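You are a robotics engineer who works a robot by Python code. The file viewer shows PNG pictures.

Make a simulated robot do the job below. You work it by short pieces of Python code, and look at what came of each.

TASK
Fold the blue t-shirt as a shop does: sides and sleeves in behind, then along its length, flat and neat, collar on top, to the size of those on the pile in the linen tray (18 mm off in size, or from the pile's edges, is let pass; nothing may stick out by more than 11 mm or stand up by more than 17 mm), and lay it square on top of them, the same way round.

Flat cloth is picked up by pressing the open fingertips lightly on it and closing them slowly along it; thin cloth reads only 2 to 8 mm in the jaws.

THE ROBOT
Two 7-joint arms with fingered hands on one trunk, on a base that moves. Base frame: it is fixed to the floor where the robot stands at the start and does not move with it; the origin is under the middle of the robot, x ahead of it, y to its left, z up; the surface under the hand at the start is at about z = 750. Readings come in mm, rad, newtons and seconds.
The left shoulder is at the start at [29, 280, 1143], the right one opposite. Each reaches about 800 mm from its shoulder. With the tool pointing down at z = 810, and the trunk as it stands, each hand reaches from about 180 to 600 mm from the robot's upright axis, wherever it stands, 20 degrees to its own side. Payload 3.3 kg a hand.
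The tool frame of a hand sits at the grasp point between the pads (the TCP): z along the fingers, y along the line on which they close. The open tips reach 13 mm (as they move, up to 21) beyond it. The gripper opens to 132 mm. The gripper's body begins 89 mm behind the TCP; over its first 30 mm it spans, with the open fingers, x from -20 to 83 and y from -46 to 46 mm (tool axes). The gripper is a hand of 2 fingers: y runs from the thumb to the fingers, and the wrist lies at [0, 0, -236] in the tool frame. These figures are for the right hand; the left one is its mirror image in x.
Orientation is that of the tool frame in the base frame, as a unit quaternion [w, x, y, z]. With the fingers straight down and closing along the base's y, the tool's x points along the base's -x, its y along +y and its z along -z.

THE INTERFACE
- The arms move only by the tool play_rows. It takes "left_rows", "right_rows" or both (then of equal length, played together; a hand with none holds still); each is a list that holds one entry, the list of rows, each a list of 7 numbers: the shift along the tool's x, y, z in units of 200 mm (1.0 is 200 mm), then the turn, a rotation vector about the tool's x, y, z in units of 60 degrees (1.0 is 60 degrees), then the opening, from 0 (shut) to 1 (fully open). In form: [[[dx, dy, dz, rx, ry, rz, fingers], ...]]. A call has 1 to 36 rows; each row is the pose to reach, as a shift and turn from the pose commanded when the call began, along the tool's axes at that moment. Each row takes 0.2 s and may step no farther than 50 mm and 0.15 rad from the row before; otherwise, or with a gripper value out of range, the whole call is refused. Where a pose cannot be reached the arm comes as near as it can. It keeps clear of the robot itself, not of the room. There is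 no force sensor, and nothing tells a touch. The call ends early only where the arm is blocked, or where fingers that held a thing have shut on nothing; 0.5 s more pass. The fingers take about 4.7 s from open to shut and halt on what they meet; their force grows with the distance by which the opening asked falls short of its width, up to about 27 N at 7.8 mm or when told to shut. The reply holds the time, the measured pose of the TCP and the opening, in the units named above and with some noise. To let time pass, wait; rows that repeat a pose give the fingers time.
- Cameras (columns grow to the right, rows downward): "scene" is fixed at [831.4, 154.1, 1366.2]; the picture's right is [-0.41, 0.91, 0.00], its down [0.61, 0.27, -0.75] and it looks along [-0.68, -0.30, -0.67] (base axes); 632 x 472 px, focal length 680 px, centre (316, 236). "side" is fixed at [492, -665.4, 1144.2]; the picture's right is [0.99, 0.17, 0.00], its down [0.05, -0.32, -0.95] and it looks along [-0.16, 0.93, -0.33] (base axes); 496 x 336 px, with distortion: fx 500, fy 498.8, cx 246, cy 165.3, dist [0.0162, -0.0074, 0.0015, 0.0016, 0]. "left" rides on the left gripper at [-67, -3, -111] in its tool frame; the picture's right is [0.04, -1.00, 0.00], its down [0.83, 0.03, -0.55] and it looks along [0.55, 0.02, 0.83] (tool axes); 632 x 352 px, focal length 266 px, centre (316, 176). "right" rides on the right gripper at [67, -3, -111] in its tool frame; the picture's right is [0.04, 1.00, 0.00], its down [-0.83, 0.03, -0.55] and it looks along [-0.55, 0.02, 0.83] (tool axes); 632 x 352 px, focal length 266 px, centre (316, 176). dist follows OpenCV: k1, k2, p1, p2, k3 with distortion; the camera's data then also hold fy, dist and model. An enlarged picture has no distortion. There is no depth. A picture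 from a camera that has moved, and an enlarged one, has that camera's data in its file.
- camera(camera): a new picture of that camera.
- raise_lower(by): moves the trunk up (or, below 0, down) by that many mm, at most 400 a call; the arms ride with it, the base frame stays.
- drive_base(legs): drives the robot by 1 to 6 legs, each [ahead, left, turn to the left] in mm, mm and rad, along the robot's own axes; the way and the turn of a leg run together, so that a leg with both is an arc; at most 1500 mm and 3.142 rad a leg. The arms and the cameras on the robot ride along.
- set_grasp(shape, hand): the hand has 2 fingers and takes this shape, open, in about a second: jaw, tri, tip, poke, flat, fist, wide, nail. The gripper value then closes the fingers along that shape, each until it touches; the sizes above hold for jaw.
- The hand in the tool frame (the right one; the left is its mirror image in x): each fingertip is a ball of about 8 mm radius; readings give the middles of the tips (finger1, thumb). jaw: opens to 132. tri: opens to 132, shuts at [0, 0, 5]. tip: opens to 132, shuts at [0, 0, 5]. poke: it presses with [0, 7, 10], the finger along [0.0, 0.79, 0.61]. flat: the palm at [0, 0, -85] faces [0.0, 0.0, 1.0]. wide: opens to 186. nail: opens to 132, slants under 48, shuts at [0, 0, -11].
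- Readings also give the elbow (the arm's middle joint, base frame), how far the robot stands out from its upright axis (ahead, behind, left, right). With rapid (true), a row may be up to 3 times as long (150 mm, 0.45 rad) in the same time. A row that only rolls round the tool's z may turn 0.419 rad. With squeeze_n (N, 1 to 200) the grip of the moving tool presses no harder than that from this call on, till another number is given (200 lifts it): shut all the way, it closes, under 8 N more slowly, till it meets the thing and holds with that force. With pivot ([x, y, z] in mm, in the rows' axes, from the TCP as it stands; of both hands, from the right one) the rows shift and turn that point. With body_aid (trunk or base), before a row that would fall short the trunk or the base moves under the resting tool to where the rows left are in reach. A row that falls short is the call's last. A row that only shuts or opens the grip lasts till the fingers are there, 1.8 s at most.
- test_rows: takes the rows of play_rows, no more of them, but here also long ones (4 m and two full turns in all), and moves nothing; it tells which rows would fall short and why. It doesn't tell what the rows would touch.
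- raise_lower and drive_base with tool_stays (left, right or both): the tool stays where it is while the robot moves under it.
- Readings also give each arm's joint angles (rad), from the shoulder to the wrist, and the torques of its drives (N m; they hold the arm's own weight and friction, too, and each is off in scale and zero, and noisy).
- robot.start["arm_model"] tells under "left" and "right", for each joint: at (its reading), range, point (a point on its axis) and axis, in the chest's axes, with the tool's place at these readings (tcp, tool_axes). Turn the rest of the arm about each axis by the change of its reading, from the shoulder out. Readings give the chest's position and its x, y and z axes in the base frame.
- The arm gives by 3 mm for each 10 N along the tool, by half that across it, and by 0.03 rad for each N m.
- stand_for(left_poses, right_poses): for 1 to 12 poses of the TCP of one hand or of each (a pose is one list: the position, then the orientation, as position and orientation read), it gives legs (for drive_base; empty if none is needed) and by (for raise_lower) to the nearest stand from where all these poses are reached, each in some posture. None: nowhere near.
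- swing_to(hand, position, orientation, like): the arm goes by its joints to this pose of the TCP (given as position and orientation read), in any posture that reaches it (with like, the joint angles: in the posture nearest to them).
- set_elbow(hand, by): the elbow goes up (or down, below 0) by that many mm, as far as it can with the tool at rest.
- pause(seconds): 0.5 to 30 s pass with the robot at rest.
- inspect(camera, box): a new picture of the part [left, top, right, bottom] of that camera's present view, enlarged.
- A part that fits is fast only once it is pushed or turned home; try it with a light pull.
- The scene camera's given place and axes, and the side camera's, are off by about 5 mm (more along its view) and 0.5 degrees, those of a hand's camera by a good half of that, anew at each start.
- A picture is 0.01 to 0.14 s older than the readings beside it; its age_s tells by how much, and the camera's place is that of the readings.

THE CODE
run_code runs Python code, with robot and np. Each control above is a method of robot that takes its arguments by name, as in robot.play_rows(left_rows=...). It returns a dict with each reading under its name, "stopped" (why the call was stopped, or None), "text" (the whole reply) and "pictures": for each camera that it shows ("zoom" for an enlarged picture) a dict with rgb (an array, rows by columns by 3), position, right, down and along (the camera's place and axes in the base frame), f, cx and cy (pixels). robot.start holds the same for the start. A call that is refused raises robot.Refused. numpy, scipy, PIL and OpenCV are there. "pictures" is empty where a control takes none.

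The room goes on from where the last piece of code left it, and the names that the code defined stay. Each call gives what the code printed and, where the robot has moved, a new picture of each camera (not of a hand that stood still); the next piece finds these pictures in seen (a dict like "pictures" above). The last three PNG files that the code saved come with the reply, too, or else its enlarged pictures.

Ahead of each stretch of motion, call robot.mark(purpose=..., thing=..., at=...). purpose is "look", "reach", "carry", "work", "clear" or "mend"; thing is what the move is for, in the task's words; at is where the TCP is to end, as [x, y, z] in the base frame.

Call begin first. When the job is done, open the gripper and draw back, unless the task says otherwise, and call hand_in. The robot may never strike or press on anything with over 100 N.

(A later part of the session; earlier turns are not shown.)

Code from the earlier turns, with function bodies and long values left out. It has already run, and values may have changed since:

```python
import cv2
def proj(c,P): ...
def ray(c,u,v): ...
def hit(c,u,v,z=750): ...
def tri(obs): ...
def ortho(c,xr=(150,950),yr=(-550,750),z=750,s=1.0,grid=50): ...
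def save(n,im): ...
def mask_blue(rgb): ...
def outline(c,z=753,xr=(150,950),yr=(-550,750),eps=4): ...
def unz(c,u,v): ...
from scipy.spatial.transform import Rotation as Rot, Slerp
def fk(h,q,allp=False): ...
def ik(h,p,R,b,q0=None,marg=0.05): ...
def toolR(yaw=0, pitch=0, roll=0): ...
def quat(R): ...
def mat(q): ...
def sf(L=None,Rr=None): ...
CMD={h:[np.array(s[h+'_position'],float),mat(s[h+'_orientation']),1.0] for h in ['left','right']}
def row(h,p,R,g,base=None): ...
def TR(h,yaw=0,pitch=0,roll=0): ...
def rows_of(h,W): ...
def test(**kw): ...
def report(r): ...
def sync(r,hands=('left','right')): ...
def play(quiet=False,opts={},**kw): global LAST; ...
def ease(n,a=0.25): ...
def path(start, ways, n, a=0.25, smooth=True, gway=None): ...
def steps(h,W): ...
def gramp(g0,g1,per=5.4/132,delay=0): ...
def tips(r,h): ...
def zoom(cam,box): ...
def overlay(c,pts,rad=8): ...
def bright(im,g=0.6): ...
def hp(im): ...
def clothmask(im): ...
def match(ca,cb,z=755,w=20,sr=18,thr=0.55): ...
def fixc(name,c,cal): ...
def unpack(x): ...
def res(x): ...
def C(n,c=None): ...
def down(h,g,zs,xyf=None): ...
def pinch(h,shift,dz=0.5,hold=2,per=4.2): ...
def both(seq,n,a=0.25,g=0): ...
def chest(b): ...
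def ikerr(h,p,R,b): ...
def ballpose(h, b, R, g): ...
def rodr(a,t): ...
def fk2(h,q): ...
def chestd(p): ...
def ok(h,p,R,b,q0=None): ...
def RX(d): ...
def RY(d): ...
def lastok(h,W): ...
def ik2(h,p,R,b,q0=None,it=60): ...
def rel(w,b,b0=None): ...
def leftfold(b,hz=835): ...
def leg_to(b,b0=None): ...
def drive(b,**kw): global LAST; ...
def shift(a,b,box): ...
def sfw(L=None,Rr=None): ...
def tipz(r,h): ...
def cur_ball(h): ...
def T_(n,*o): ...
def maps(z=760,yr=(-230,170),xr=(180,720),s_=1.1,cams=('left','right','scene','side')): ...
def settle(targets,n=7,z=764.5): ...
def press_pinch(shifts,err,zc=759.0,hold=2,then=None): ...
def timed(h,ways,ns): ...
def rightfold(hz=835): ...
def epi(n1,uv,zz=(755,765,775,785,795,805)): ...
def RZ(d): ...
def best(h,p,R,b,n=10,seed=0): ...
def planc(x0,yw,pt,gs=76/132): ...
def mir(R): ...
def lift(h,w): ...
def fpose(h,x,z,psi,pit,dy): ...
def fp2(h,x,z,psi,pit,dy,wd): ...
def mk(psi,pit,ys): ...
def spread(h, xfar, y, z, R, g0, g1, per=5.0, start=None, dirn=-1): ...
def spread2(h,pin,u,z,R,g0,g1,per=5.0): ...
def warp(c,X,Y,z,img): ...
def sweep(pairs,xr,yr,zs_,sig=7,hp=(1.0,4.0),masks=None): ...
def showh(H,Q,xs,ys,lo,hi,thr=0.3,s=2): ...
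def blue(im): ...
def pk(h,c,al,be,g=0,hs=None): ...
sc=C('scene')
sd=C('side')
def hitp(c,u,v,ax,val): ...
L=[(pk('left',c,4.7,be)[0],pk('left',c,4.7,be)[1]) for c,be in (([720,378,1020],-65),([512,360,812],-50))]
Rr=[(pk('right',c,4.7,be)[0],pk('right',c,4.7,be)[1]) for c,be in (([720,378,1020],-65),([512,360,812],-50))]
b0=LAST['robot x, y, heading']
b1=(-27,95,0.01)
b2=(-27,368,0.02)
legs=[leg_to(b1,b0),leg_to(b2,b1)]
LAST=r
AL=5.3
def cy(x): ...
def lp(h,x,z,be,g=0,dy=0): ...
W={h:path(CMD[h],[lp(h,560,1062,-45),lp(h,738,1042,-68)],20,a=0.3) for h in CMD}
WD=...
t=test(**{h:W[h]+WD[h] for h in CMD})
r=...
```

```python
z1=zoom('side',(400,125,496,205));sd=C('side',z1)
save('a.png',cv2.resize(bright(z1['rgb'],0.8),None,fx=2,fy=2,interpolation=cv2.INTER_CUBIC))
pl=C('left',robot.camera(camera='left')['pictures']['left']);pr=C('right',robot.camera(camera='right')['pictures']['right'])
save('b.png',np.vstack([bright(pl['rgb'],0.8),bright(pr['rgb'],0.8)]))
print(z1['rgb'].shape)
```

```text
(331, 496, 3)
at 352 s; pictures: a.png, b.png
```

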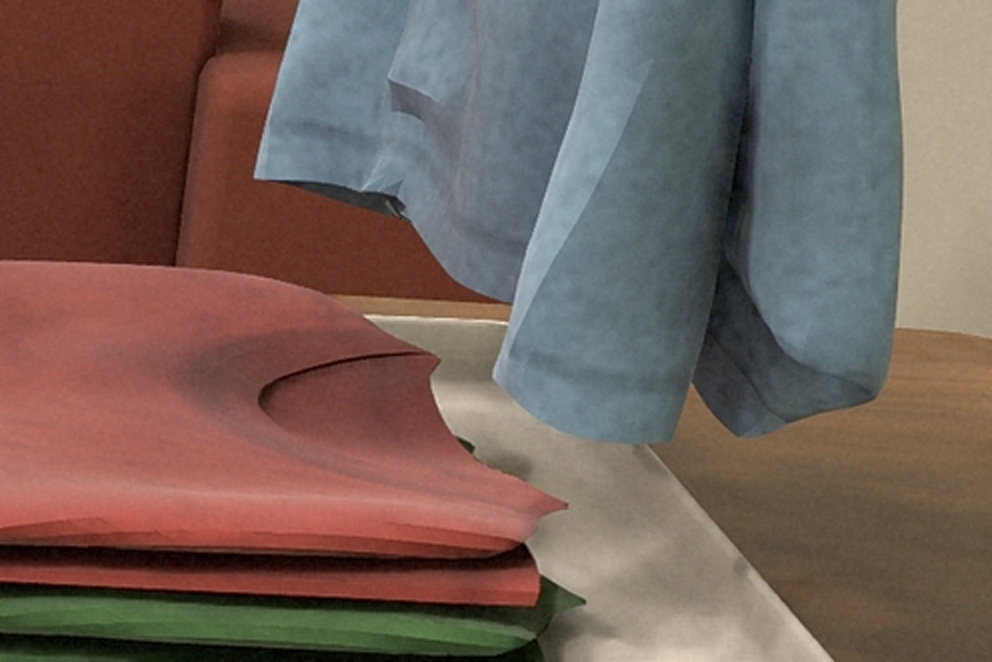

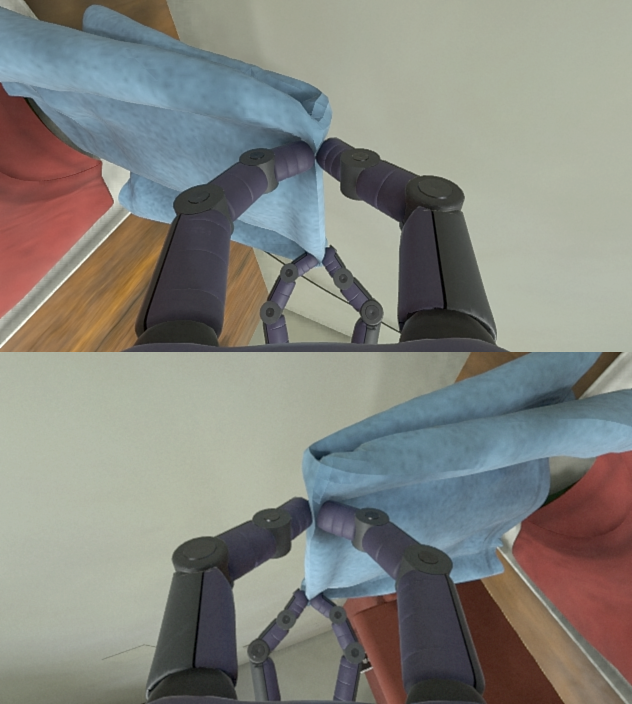

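```python
print('hem R near',tri([(sd,495/2,378/2),(pl,119,200)]))
print('hem L near',tri([(sd,255/2,178/2),(pr,502,571-352)]))
for nm,uv,y in (('hemR far',(672,440),290),('collarR',(880,398),282),('collar tipR',(740,436),335),('hem mid',(470,295),390),('red tipR',(567,508),333),('red tipL',(440,358),438),('red corner R top',(535,520),283),('red hem R bottom',(538,604),280),('red mid neck',(460,440),385),('red top mid',(100,400),375),('red left top',(150,265),462),('red right top',(100,505),292)):
    print(nm,np.round(hitp(sd,uv[0]/2,uv[1]/2,1,y)))
print('red corner',tri([(sd,535/2,520/2),(pl,112,204)]), 'red tip',tri([(sd,567/2,508/2),(pl,102,161)]), tri([(sd,440/2,358/2),(pr,522,519-352)]))
```

```text
hem R near (array([724.91838006, 311.75136899, 821.37013156]), [np.float64(1.0), np.float64(1.0)])
hem L near (array([693.85995723, 473.17101818, 820.26977047]), [np.float64(1.8), np.float64(1.8)])
hemR far [760. 290. 816.]
collarR [800. 282. 832.]
collar tipR [787. 335. 802.]
hem mid [733. 390. 817.]
red tipR [750. 333. 782.]
red tipL [739. 438. 783.]
red corner R top [731. 283. 797.]
red hem R bottom [733. 280. 777.]
red mid neck [735. 385. 779.]
red top mid [644. 375. 788.]
red left top [665. 462. 797.]
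red right top [634. 292. 790.]
red corner (array([729.48261359, 288.34701095, 793.72806731]), [np.float64(2.5), np.float64(2.5)]) red tip (array([750.76175095, 332.54922214, 782.1981554 ]), [np.float64(1.1), np.float64(1.1)]) (array([738.39771569, 441.18016787, 782.44411051]), [np.float64(1.2), np.float64(1.2)])
at 352 s; pictures: none, as the robot has not moved
```

```python
W={h:timed(h,[lp(h,747,1022,-70),lp(h,738,1006,-70),lp(h,705,987,-67),lp(h,662,958,-62)],[4,3,4,6]) for h in CMD}
t=test(**W);print(steps('left',W['left']),t)
if 'every row' in t:
    r=play(**W)
    z1=zoom('side',(340,60,496,220));save('c.png',cv2.resize(bright(z1['rgb'],0.8),None,fx=2,fy=2,interpolation=cv2.INTER_CUBIC))
```

```text
[13.126  0.018] every row is in reach
left fingertips at the last pose, as now bent (base frame): [[651.0, 441.0, 954.0], [659.0, 442.0, 967.0]]
right fingertips at the last pose, as now bent (base frame): [[663.0, 308.0, 954.0], [671.0, 309.0, 968.0]]
left [652.  442.  960.7] err [ 0.5 -1.4  0.5] rot [-0.001 -0.    -0.001] w 8.8 [[-0.3, 7.0, 1.4], [-0.1, -8.7, 3.0]] q [2.035, 0.152, -2.068, 1.347, -0.552, -0.44, -0.49] tq [17.49, 1.17, 6.5, -3.06, 0.65, -0.51, -0.18] elb [276.0, 678.0, 1164.0]
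right [663.5 307.2 960.4] err [-0.7 -0.3  0.2] rot [ 0.002 -0.003 -0.   ] w 10.5 [[-0.2, 6.1, 2.2], [0.0, -9.9, 2.8]] q [1.946, 0.349, -1.977, 1.337, -0.374, -0.25, -0.862] tq [15.83, 0.07, 5.93, -1.45, 1.05, -0.38, -0.13] elb [290.0, 23.0, 1138.0]
t 356.7 stopped None base [-29.5, 366.3, 0.024] chest [-6.4, 370.9, 1066.9] [0.9963, 0.0236, -0.0823]
at 357 s; pictures: scene, right, left, side, c.png
```

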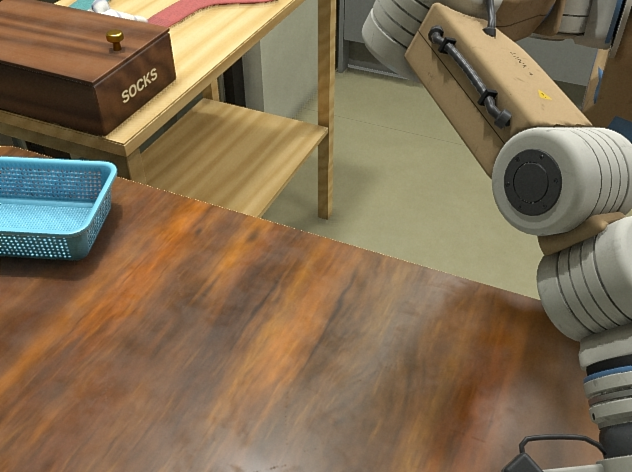

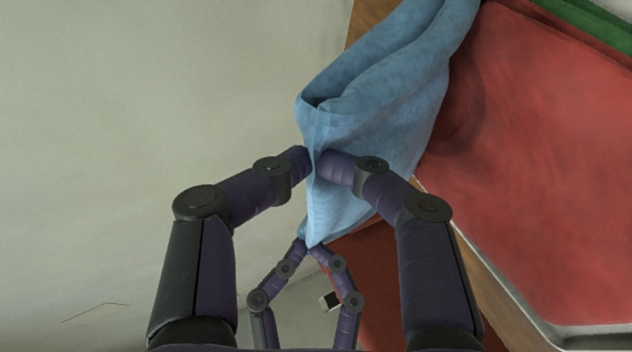

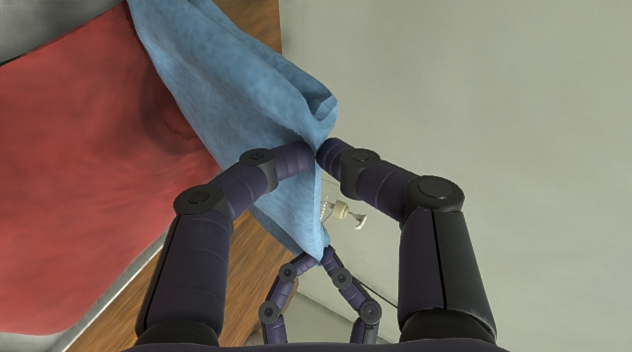

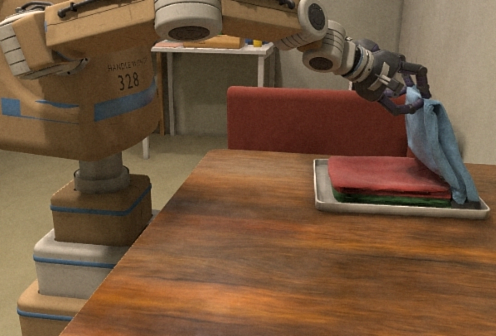

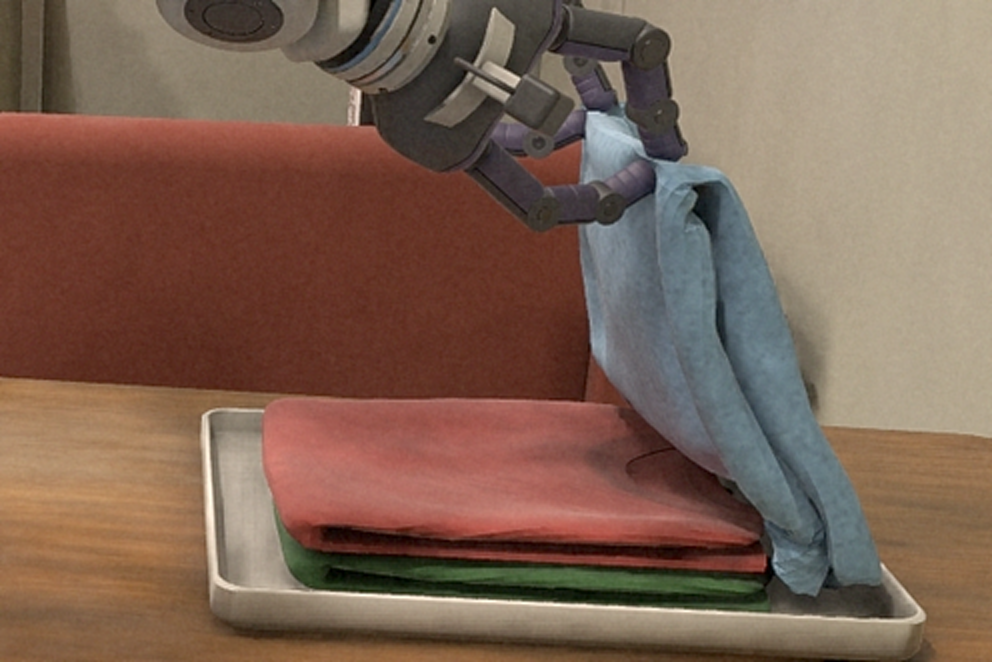

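```python
W={h:path(CMD[h],[lp(h,615,928,-59),lp(h,562,888,-58),lp(h,528,850,-60),lp(h,517,826,-63)],16,a=0.25) for h in CMD}
t=test(**W);print(steps('left',W['left']),t)
if 'every row' in t:
    r=play(**W)
    pp=maps(z=805,xr=(440,820),yr=(200,540),s_=1.7,cams=('left','right'))
    z1=zoom('side',(300,110,496,230));save('c.png',cv2.resize(bright(z1['rgb'],0.8),None,fx=2,fy=2,interpolation=cv2.INTER_CUBIC))
```

```text
[16.963  0.02 ] every row is in reach
left fingertips at the last pose, as now bent (base frame): [[506.0, 428.0, 821.0], [514.0, 428.0, 835.0]]
right fingertips at the last pose, as now bent (base frame): [[518.0, 294.0, 822.0], [526.0, 295.0, 836.0]]
left [506.9 428.3 828. ] err [ 0.4 -1.3 -0.1] rot [-0.002 -0.    -0.004] w 8.8 [[-0.3, 7.0, 1.4], [-0.1, -8.7, 3.0]] q [1.857, 0.122, -2.168, 1.909, -0.691, -1.098, -0.131] tq [14.98, 0.42, 5.97, -0.22, 0.19, -0.7, -0.23] elb [290.0, 671.0, 1111.0]
right [518.7 292.5 828.4] err [-0.5 -1.2  0.3] rot [ 0.003  0.001 -0.001] w 10.5 [[-0.2, 6.1, 2.2], [0.0, -9.9, 2.8]] q [1.719, 0.565, -2.161, 1.983, 0.044, -0.846, -1.122] tq [12.64, -0.07, 5.62, 1.03, 1.06, -0.11, -0.17] elb [277.0, -39.0, 1069.0]
t 360.3 stopped None base [-29.5, 366.3, 0.024] chest [-7.2, 370.4, 1066.7] [0.9964, 0.0237, -0.0817]
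at 361 s; pictures: scene, right, left, side, a.png, c.png
```

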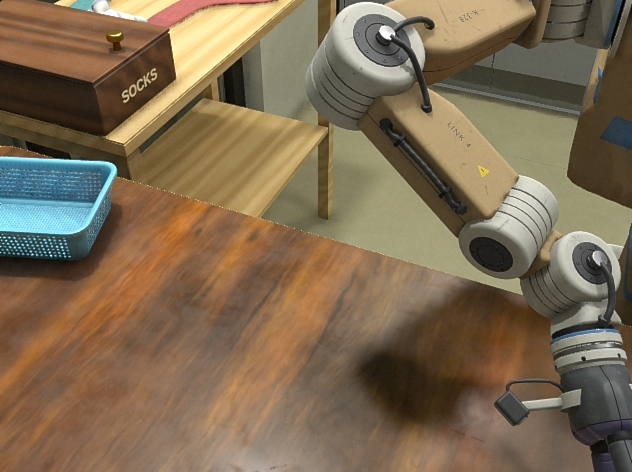

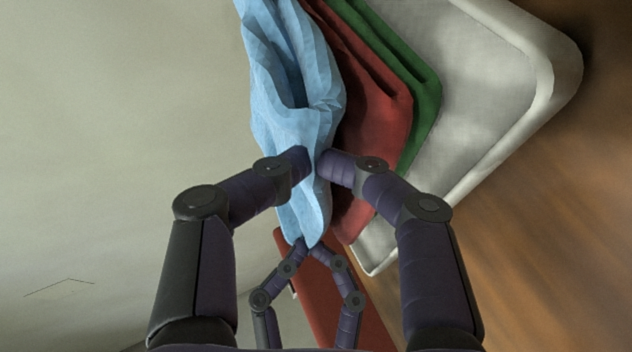

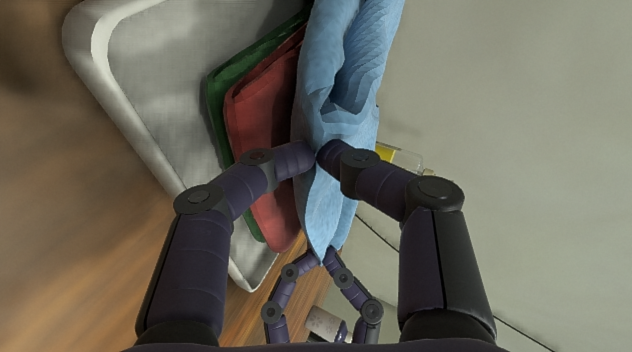

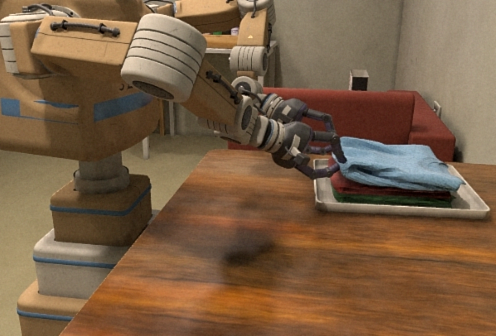

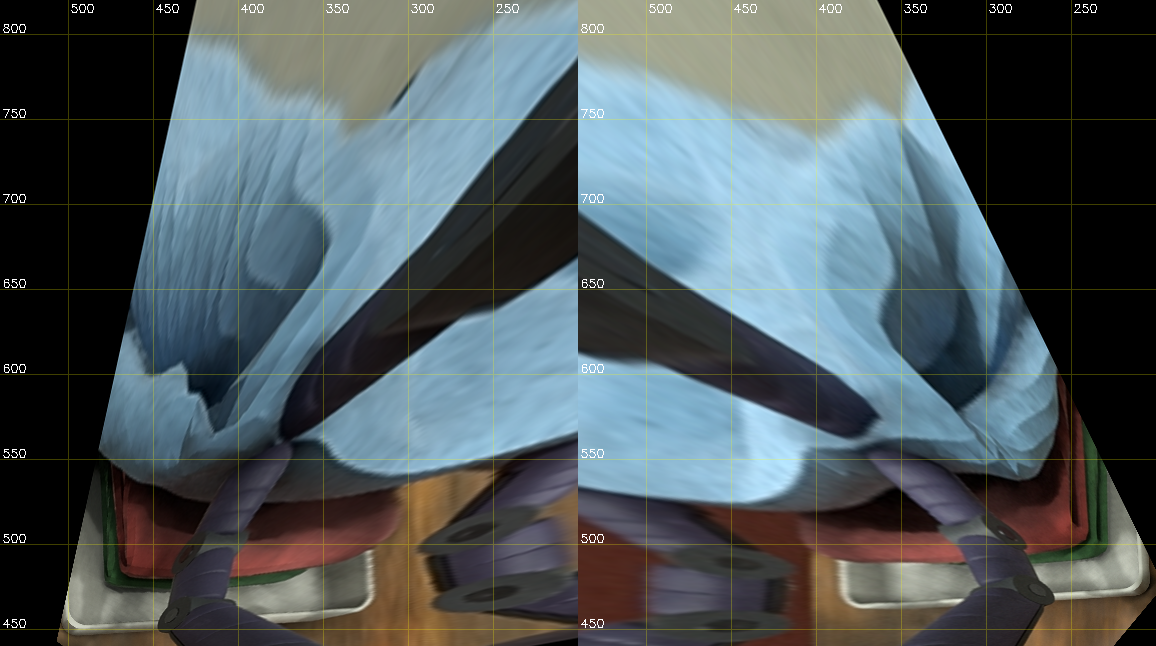

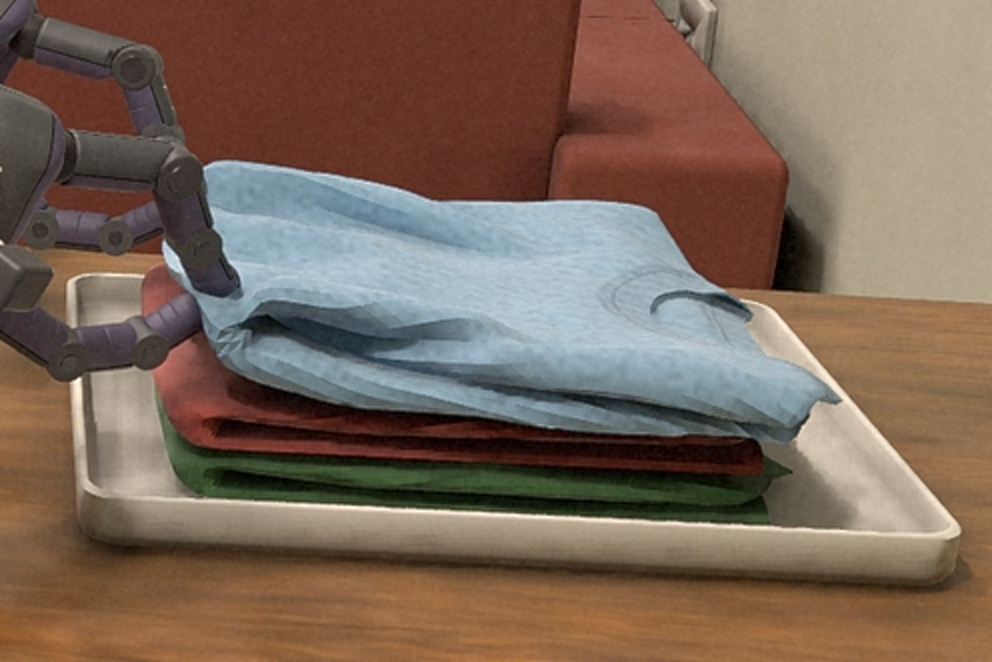

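```python
W={h:path(CMD[h],[lp(h,509,821,-60,dy=-0.5),lp(h,505,814,-56,dy=-1)],6,a=0.3) for h in CMD}
t=test(**W);print(steps('left',W['left']),t)
if 'every row' in t:
    r=play(**W)
    z1=zoom('side',(300,110,496,230));save('c.png',cv2.resize(bright(z1['rgb'],0.8),None,fx=2,fy=2,interpolation=cv2.INTER_CUBIC));sd=C('side',z1)
```

```text
[4.602 0.029] every row is in reach
left fingertips at the last pose, as now bent (base frame): [[494.0, 426.0, 810.0], [503.0, 426.0, 823.0]]
right fingertips at the last pose, as now bent (base frame): [[505.0, 291.0, 811.0], [515.0, 293.0, 824.0]]
left [495.9 426.6 817. ] err [ 1.1 -0.9  0.4] rot [-0.001  0.001 -0.001] w 8.8 [[-0.3, 7.0, 1.4], [-0.1, -8.7, 3.0]] q [1.857, 0.14, -2.101, 1.911, -0.789, -0.965, -0.059] tq [14.34, 0.68, 6.22, -0.72, 0.12, -0.51, -0.13] elb [289.0, 675.0, 1113.0]
right [506.9 291.1 817.3] err [-0.6 -0.5  0.7] rot [-0.004  0.003  0.001] w 10.5 [[-0.2, 6.1, 2.2], [0.0, -9.9, 2.8]] q [1.763, 0.56, -2.098, 1.991, -0.234, -0.773, -0.885] tq [12.78, -0.22, 5.71, 0.89, 0.74, -0.35, -0.1] elb [277.0, -36.0, 1082.0]
t 362.5 stopped None base [-29.5, 366.3, 0.024] chest [-7.2, 370.7, 1066.8] [0.9964, 0.0236, -0.0817]
at 363 s; pictures: scene, right, left, side, c.png
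```

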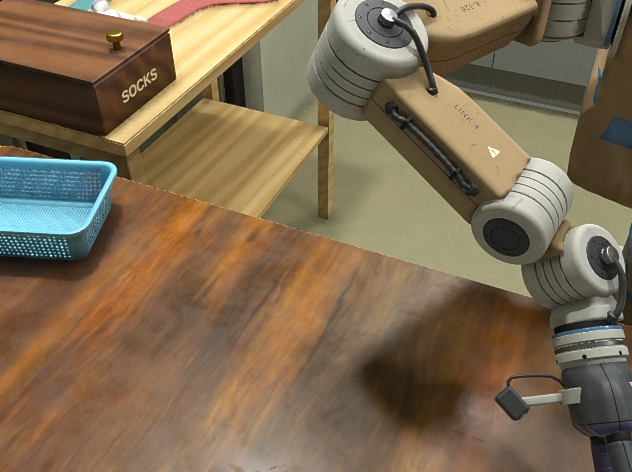

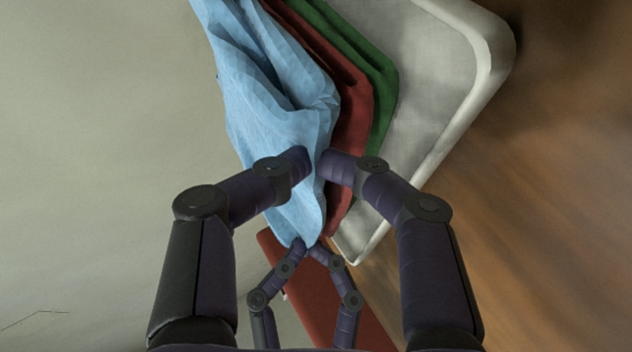

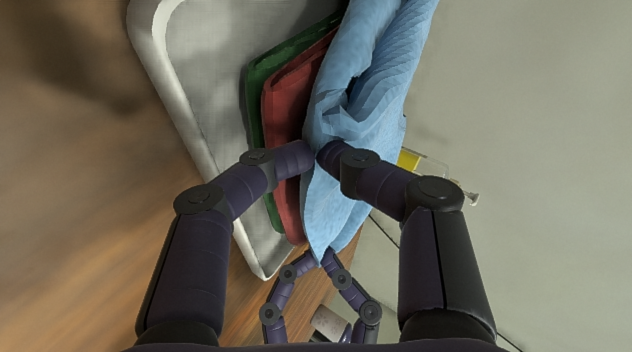

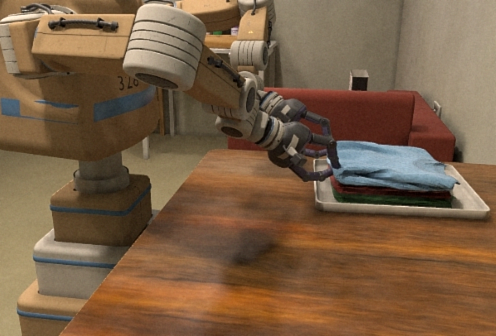

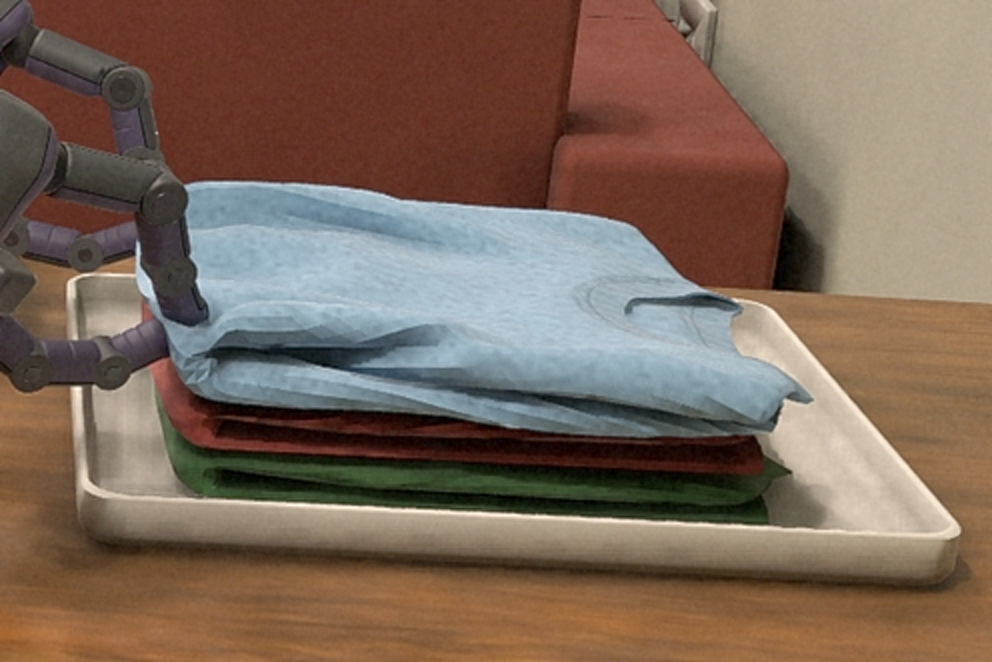

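```python
W={};go=26/132
for h in CMD:
    s=1 if h=='left' else -1
    p0,R,g=CMD[h];up=R[:,1]*np.sign(R[2,1])
    w=[(p0+up*9*min(1,max(0,(i+1-1)/4)),R,go*(i+1)/5) for i in range(5)]
    w+=path(w[-1],[(w[-1][0]+[-32,-3,6],R,go)],4,a=0.3)
    Re=TR(h,5-s*20,45);sl=Slerp([0,1],Rot.from_matrix([R,Re]))
    w+=path(w[-1],[ballpose(h,[470,356+s*82,870],sl(0.3).as_matrix(),go),ballpose(h,[545,364+s*90,925],Re,go)],18,a=0.2)
    W[h]=w
t=test(**W);print(steps('left',W['left']),steps('right',W['right']),t)
if 'every row' in t:
    robot.mark(purpose='clear',thing='blue t-shirt',at=[542,455,929])
    r=play(**W)
    pp=maps(z=808,xr=(440,820),yr=(200,540),s_=1.7,cams=('left','right'))
    z1=zoom('side',(300,110,496,230));save('c.png',cv2.resize(bright(z1['rgb'],0.8),None,fx=2,fy=2,interpolation=cv2.INTER_CUBIC));sd=C('side',z1)
```

```text
[11.626  0.124] [12.294  0.121] every row is in reach
left fingertips at the last pose, as now bent (base frame): [[546.0, 460.0, 927.0], [542.0, 445.0, 927.0]]
right fingertips at the last pose, as now bent (base frame): [[545.0, 267.0, 927.0], [539.0, 282.0, 927.0]]
left [542.2 453.6 928.6] err [ 0.6 -1.3  0.1] rot [ 0.001  0.001 -0.003] w 25.8 [[0.2, 21.0, 4.3], [-0.3, -20.9, 5.3]] q [2.292, 0.133, -2.169, 1.682, -0.764, -0.175, -1.855] tq [14.59, 2.16, 5.04, -3.32, 0.27, -0.55, -0.12] elb [244.0, 673.0, 1229.0]
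right [541.  272.2 928.5] err [-0.8 -0.3 -0. ] rot [0.002 0.002 0.001] w 25.5 [[-0.2, 19.9, 5.4], [0.5, -22.2, 4.0]] q [2.279, 0.363, -2.166, 1.792, -0.677, -0.173, -2.112] tq [13.12, 0.91, 4.89, -1.65, 0.45, -0.6, -0.05] elb [252.0, 16.0, 1220.0]
t 369.1 stopped None base [-29.5, 366.3, 0.024] chest [-7.4, 370.7, 1067.7] [0.9964, 0.0236, -0.0812]
at 369 s; pictures: scene, right, left, side, a.png, c.png
```

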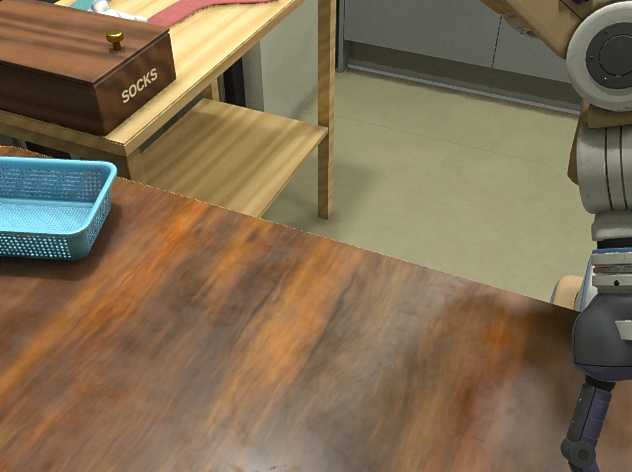

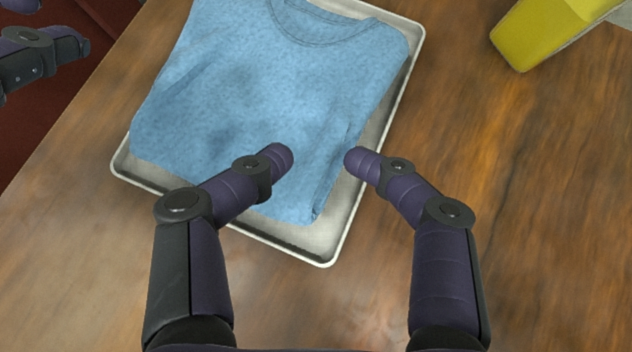

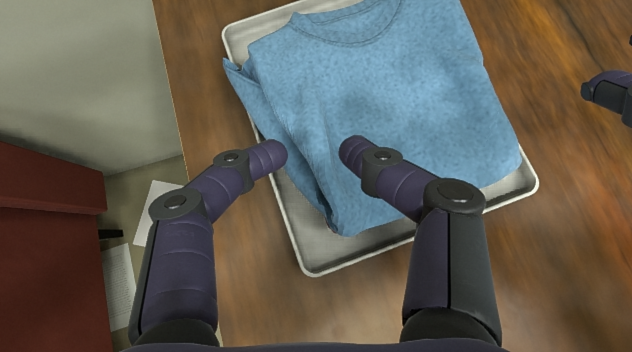

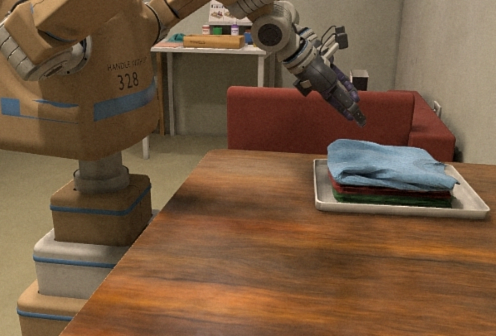

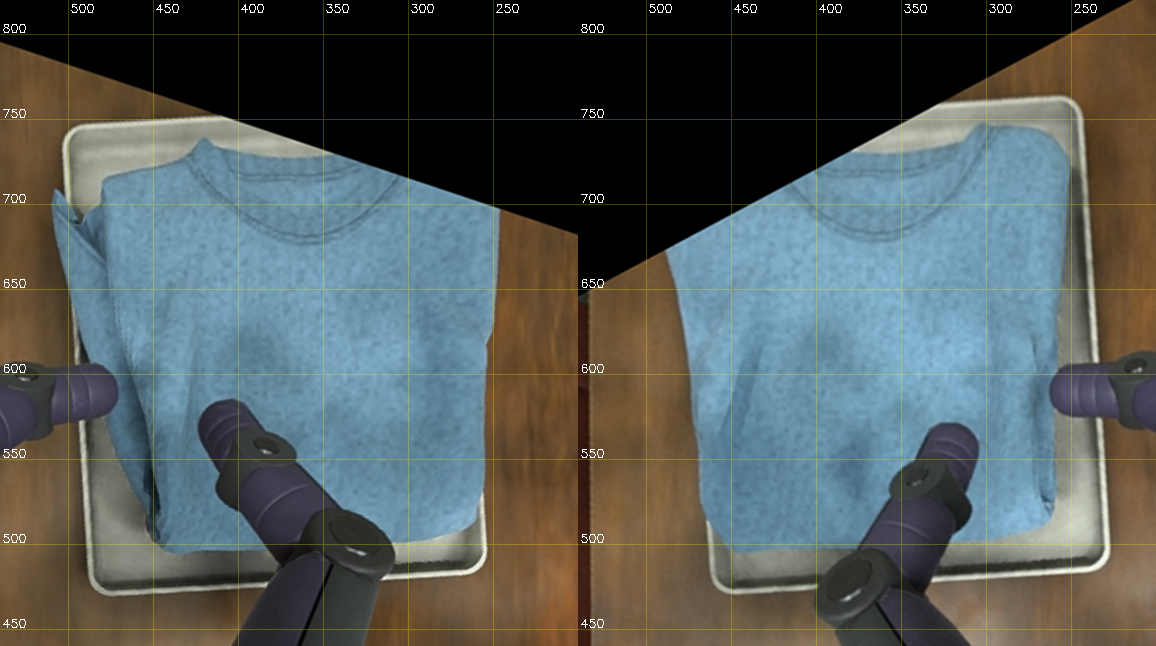

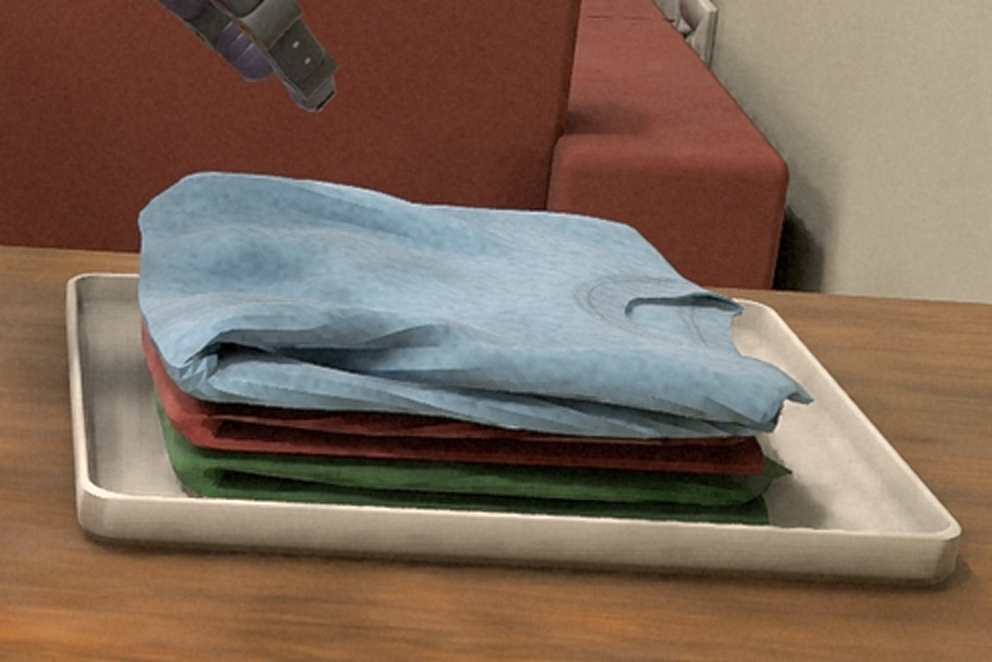

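```python
zl=C('left',zoom('left',(200,20,400,250)));zr=C('right',zoom('right',(260,0,460,235)))
save('a.png',np.vstack([bright(zoom('left',(200,30,360,150))['rgb'],0.8),bright(zoom('right',(300,0,460,120))['rgb'],0.8)]))
H,Q,xs,ys=sweep([(pp['left'],pp['right'])],(470,770),(230,530),np.arange(770,850,1.),masks=blue)
save('b.png',showh(H,Q,xs,ys,785,835))
z1=zoom('side',(385,140,470,210));save('c.png',cv2.resize(bright(z1['rgb'],0.7),None,fx=2,fy=2,interpolation=cv2.INTER_CUBIC))
print(pp['left']['position'],pp['right']['position'])
```

```text
[ 507.32555962  458.74621663 1056.97270822] [ 510.28867318  260.84535996 1061.24823405]
at 369 s; pictures: a.png, b.png, c.png
```

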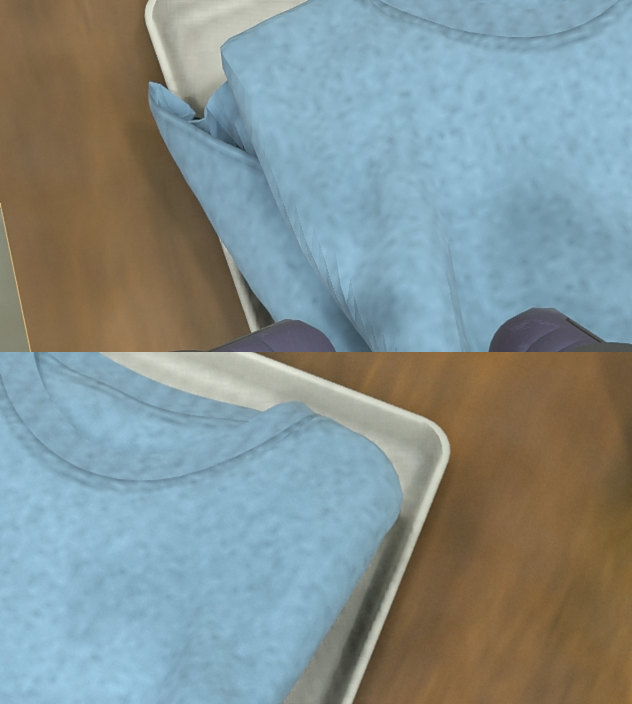

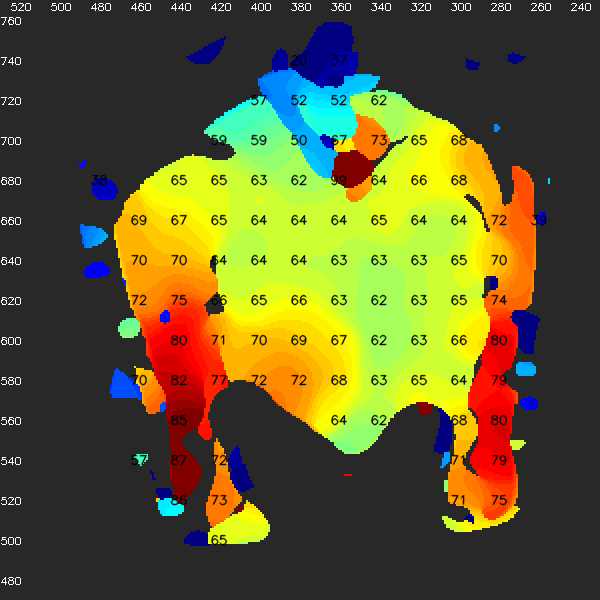

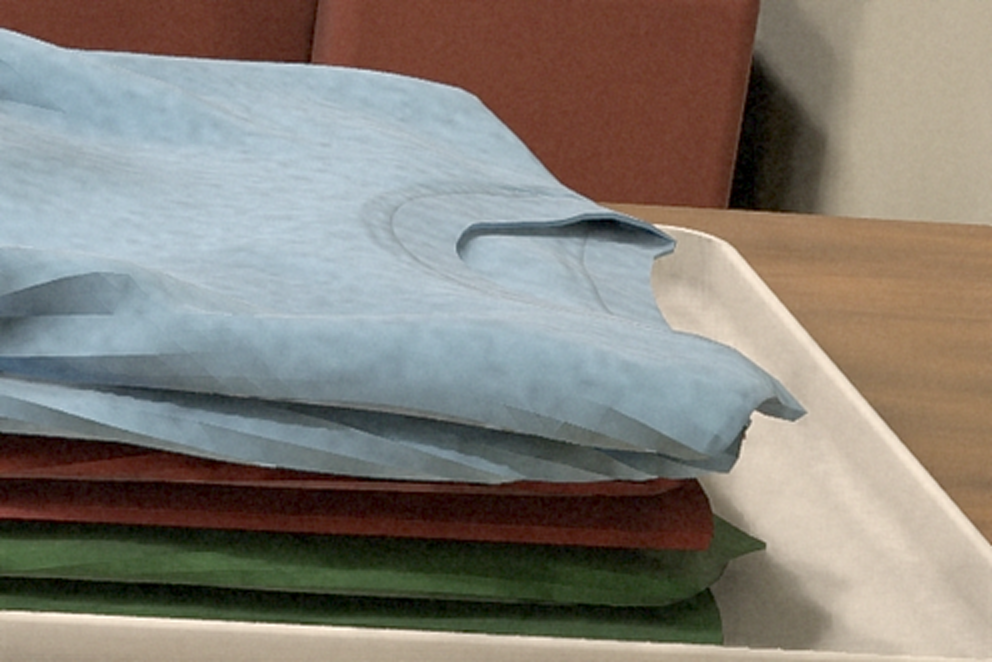

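```python
PA=np.radians(5.4)
def PU(u,v): return np.array([515+u*np.cos(PA)-v*np.sin(PA),359+u*np.sin(PA)+v*np.cos(PA)])
def UV(p): d=np.array(p[:2],float)-[515,359];return np.array([d[0]*np.cos(PA)+d[1]*np.sin(PA),-d[0]*np.sin(PA)+d[1]*np.cos(PA)])
def inner(h,u,v,z,psi,pit,g=0):
    # pose that puts the inner fingertip's middle at (u,v,z) of the pile's frame
    s=1 if h=='left' else -1;R=TR(h,5.4-s*psi,pit);c=R[:,1]*np.sign(R[1,1])*s
    return ballpose(h,np.r_[PU(u,v),z]+c*(g*66+7.5),R,g)
def pmap(c,z,s=2.0,ur=(-60,270),vr=(-160,160),box=True):
    us=np.arange(ur[1],ur[0],-1/s);vs=np.arange(vr[1],vr[0],-1/s);U,V=np.meshgrid(us,vs,indexing='ij')
    X,Y=PU(U,V);uv=proj(c,np.stack([X,Y,np.full_like(X,z)],-1)).astype(np.float32)
    im=cv2.remap(np.ascontiguousarray(c['rgb']),uv[...,0]-0.5,uv[...,1]-0.5,cv2.INTER_CUBIC);ov=im.copy()
    px=lambda u,v:(int((vr[1]-v)*s),int((ur[1]-u)*s))
    for u in range(-50,ur[1],50): cv2.line(ov,px(u,vr[1]),px(u,vr[0]),(255,255,0),1);cv2.putText(im,str(u),px(u+1,vr[1]),0,0.4,(255,255,255),1)
    for v in range(-150,vr[1],50): cv2.line(ov,px(ur[1],v),px(ur[0],v),(255,255,0),1);cv2.putText(im,str(v),px(ur[1]-6,v-1),0,0.4,(255,255,255),1)
    im=cv2.addWeighted(im,0.8,ov,0.2,0)
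    if box: cv2.rectangle(im,px(226,100),px(-14,-100),(255,0,0),1)
    return im
save('a.png',np.hstack([pmap(pp['left'],795),pmap(pp['right'],808)]))
for psi,pit in ((35,55),(40,55),(45,58)):
    Wa=path(CMD['left'],[inner('left',10,135,850,psi,pit),inner('left',15,122,795,psi,pit),inner('left',60,113,789,psi,pit),inner('left',130,110,793,psi,pit),inner('left',210,108,800,psi,pit),inner('left',212,97,824,psi,pit)],30)
    print(psi,pit,test(left=Wa).split('\n')[0][:260])
```

```text
35 55 every row is in reach
40 55 left hand would fall short: row 25, 26, 27, 28, 29, 30 (row 25: the arm is stretched; short by 7.0 mm and 0.0 rad; the last pose is in reach with the trunk moved by -50.0 mm; with body_aid the robot looks for a place from which the rows are in reach)
45 58 left hand would fall short: row 24, 25, 26, 27, 28, 29, 30 (row 24: the arm is stretched; short by 4.0 mm and 0.0 rad; the last pose is in reach with the trunk moved by -50.0 mm; with body_aid the robot looks for a place from which the rows are in reach)
at 369 s; pictures: scene, side, a.png
```

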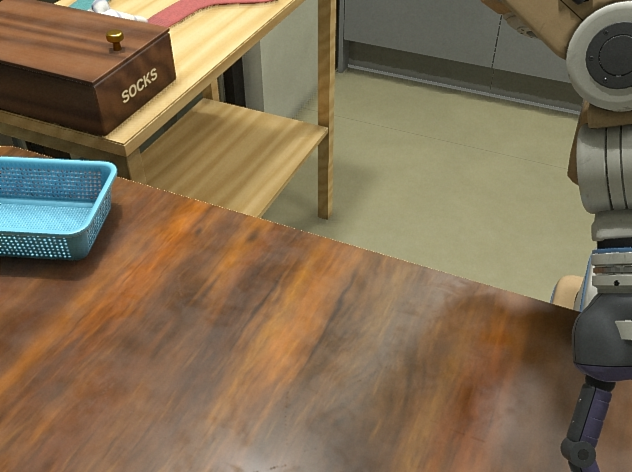

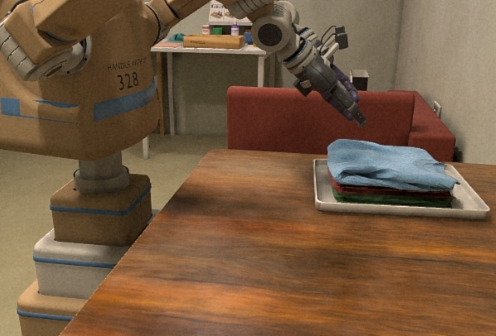

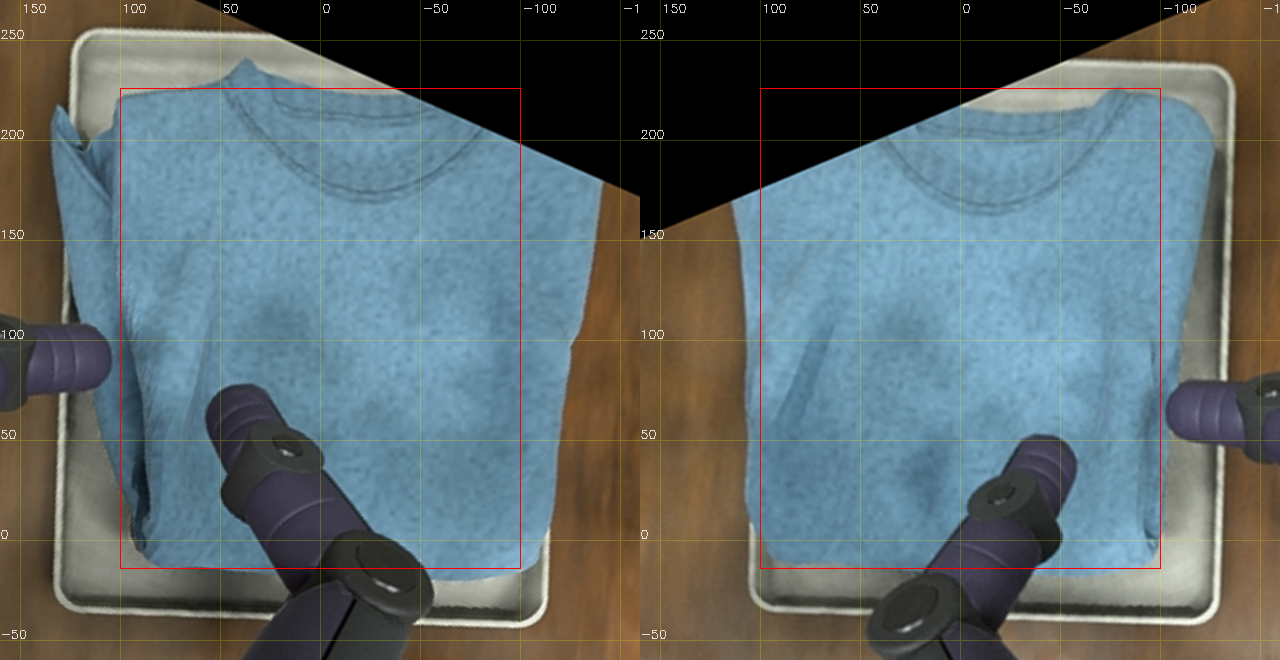

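```python
robot.mark(purpose='mend',thing='blue t-shirt, left edge sticking out',at=list(np.round(np.r_[PU(20,128),795])))
r=robot.raise_lower(by=-50);LAST=r;sync(r);report(r)
psi,pit=42,57
Wa=path(CMD['left'],[inner('left',10,132,840,psi-5,pit-3),inner('left',22,120,793,psi,pit)],10,gway=gramp(CMD['left'][2],0))
Wb=path(Wa[-1],[inner('left',60,113,789,psi,pit),inner('left',130,110,793,psi,pit),inner('left',215,108,800,psi,pit),inner('left',217,97,824,psi,pit)],20)
t=test(left=Wa+Wb);print(steps('left',Wa+Wb),t)
if 'every row' in t:
    r=play(left=Wa)
    save('a.png',bright(zoom('left',(200,0,520,200))['rgb'],0.8))
```

```text
left [541.9 453.9 879.3] err [0. 0. 0.] rot [0. 0. 0.] w 25.8 [[0.2, 21.0, 4.3], [-0.3, -20.9, 5.3]] q [2.143, 0.23, -1.862, 1.677, -1.03, -0.298, -1.976] tq [14.98, 1.07, 6.87, -2.44, 0.35, -0.55, -0.19] elb [269.0, 698.0, 1139.0]
right [540.9 271.7 879.8] err [0. 0. 0.] rot [0. 0. 0.] w 25.5 [[-0.2, 19.9, 5.4], [0.5, -22.2, 4.0]] q [2.056, 0.473, -1.738, 1.785, -1.014, -0.295, -2.25] tq [13.24, -0.14, 5.63, -1.09, 0.6, -0.55, -0.15] elb [278.0, -10.0, 1112.0]
t 370.3 stopped None base [-29.5, 366.3, 0.024] chest [-0.9, 370.9, 1017.3] [0.9934, 0.0236, -0.1122]
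[20.565  0.064] every row is in reach
left fingertips at the last pose, as now bent (base frame): [[740.0, 499.0, 824.0], [715.0, 466.0, 824.0]]
left [527.8 489.  795.2] err [ 1.1 -0.1 -0.5] rot [-0.001 -0.002 -0.   ] w 0.0 [[-0.2, 6.9, 5.1], [0.7, -5.7, 4.2]] q [1.798, 0.686, -1.97, 1.904, -0.298, -0.454, -2.85] tq [15.19, -0.82, 8.04, -0.35, 0.97, -0.08, -0.04] elb [245.0, 822.0, 1034.0]
right [541.2 272.5 878.9] err [ 0.3  0.8 -0.9] rot [0. 0. 0.] w 25.5 [[-0.2, 19.9, 5.4], [0.5, -22.2, 4.0]] q [2.054, 0.471, -1.742, 1.784, -1.012, -0.295, -2.251] tq [13.53, 0.15, 5.84, -0.89, 0.52, -0.47, -0.09] elb [278.0, -10.0, 1112.0]
t 373.2 stopped None base [-29.5, 366.3, 0.024] chest [-0.9, 371.7, 1017.3] [0.9934, 0.0235, -0.1123]
at 373 s; pictures: scene, right, left, side, a.png
```

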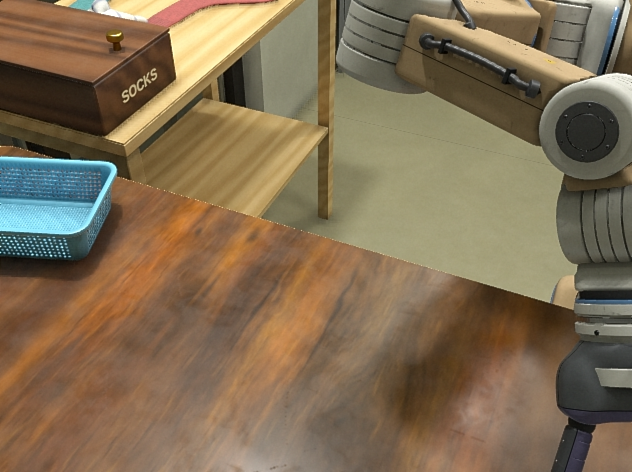

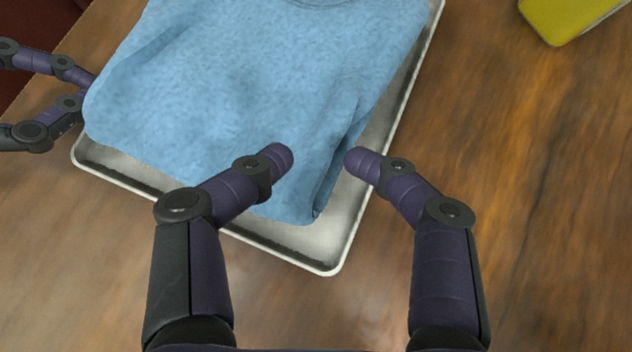

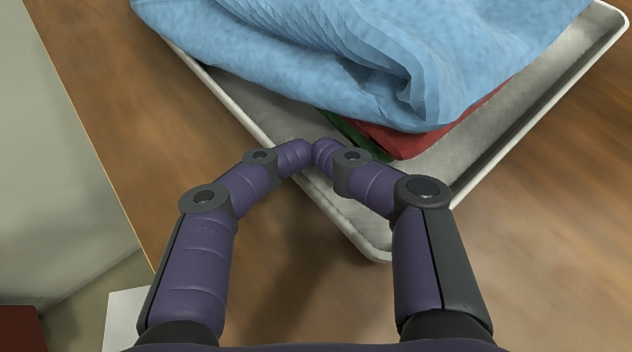

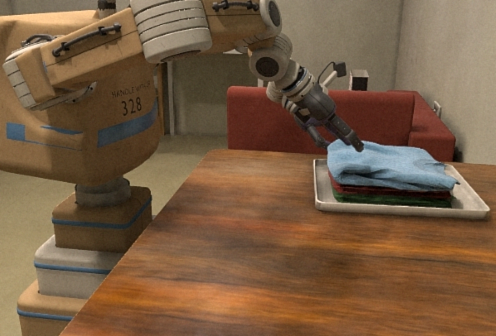

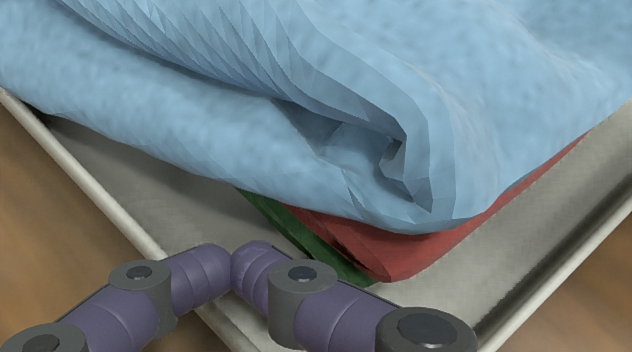

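```python
cl=C('left',seen['left']);print(cl['position'],UV(cl['position']))
vout=lambda u:np.interp(u,[0,30,50,85,140,205,230],[93,100,108,118,127,133,134])
for uv in ((350,106),(317,95),(262,77),(222,57),(190,41),(155,26),(135,10)):
    best_=None
    for z in np.arange(770,830,0.5):
        P=hit(cl,*uv,z=z);u,v=UV(P);e=abs(v-(vout(u)-2))
        if best_ is None or e<best_[0]: best_=(e,round(u),round(v),z)
    print(uv,best_)
print('red edge',[np.round(UV(hit(cl,*uv,z=z))) for uv,z in (((345,105),785),((392,158),775))],'green',[np.round(UV(hit(cl,*uv,z=762))) for uv in ((322,98),(378,160))])
print('rim',[np.round(UV(hit(cl,*uv,z=770))) for uv in ((200,50),(280,130),(365,248))])
```

```text
[476.22945113 522.70129876 913.16252974] [-23.19283069 166.62341756]
(350, 106) (np.float64(0.1651815063176798), 30, 98, np.float64(804.0))
(317, 95) (np.float64(0.10110847847261084), 47, 105, np.float64(804.0))
(262, 77) (np.float64(0.08439819373963076), 82, 115, np.float64(798.5))
(222, 57) (np.float64(0.09894771843983108), 115, 121, np.float64(795.0))
(190, 41) (np.float64(0.0732420285180524), 147, 126, np.float64(790.5))
(155, 26) (np.float64(0.02151447289750763), 203, 131, np.float64(774.5))
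(135, 10) (np.float64(0.047638357964473244), 239, 132, np.float64(771.0))
red edge [array([42., 87.]), array([ 2., 89.])] green [array([69., 80.]), array([ 9., 89.])]
rim [array([162., 119.]), array([ 65., 122.]), array([-22., 137.])]
at 373 s; pictures: none, as the robot has not moved
```

```python
psi,pit=46,57
WR=path(CMD['right'],[inner('right',130,-150,850,35,55),inner('right',196,-138,806,42,62),inner('right',196,-133,802,42,62)],13,gway=gramp(CMD['right'][2],0))
WL=[tuple(CMD['left'])]*5+path(CMD['left'],[inner('left',30,112,788,psi,pit),inner('left',55,107,787,psi,pit)],8,a=0.15)
WL+=path(WL[-1],[inner('left',130,107,790,psi,pit),inner('left',214,107,797,psi,pit)],16,a=0.15)
WR+=[WR[-1]]*(len(WL)-len(WR))
t=test(left=WL,right=WR);print(steps('left',WL),steps('right',WR),t)
if 'every row' in t:
    robot.mark(purpose='mend',thing='blue t-shirt, left edge sticking out',at=list(np.round(WL[-1][0])))
    r=play(left=WL,right=WR)
    save('a.png',np.vstack([bright(robot.camera(camera=n)['pictures'][n]['rgb'],0.8) for n in ('left','right')]))
    z1=zoom('side',(300,110,496,230));save('c.png',cv2.resize(bright(z1['rgb'],0.8),None,fx=2,fy=2,interpolation=cv2.INTER_CUBIC))
```

```text
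[11.722  0.022] [26.789  0.054] left hand would fall short: row 29 (row 29: the arm is stretched; short by 5.0 mm and 0.0 rad; the last pose is in reach with the trunk moved by -50.0 mm; with body_aid the robot looks for a place from which the rows are in reach)
right hand would fall short: row 11, 12, 13, 14, 15, 16, 17, 18, 19, 20, 21, 22, 23, 24, 25, 26, 27, 28, 29 (row 11: the arm is stretched; short by 6.0 mm and 0.017 rad; the last pose is in reach with the trunk moved by -50.0 mm; with body_aid the robot looks for a place from which the rows are in reach)
left fingertips at the last pose, as now bent (base frame): [[728.0, 497.0, 797.0], [719.0, 488.0, 798.0]]
right fingertips at the last pose, as now bent (base frame): [[745.0, 226.0, 802.0], [713.0, 255.0, 802.0]]
at 373 s; pictures: scene, side
```

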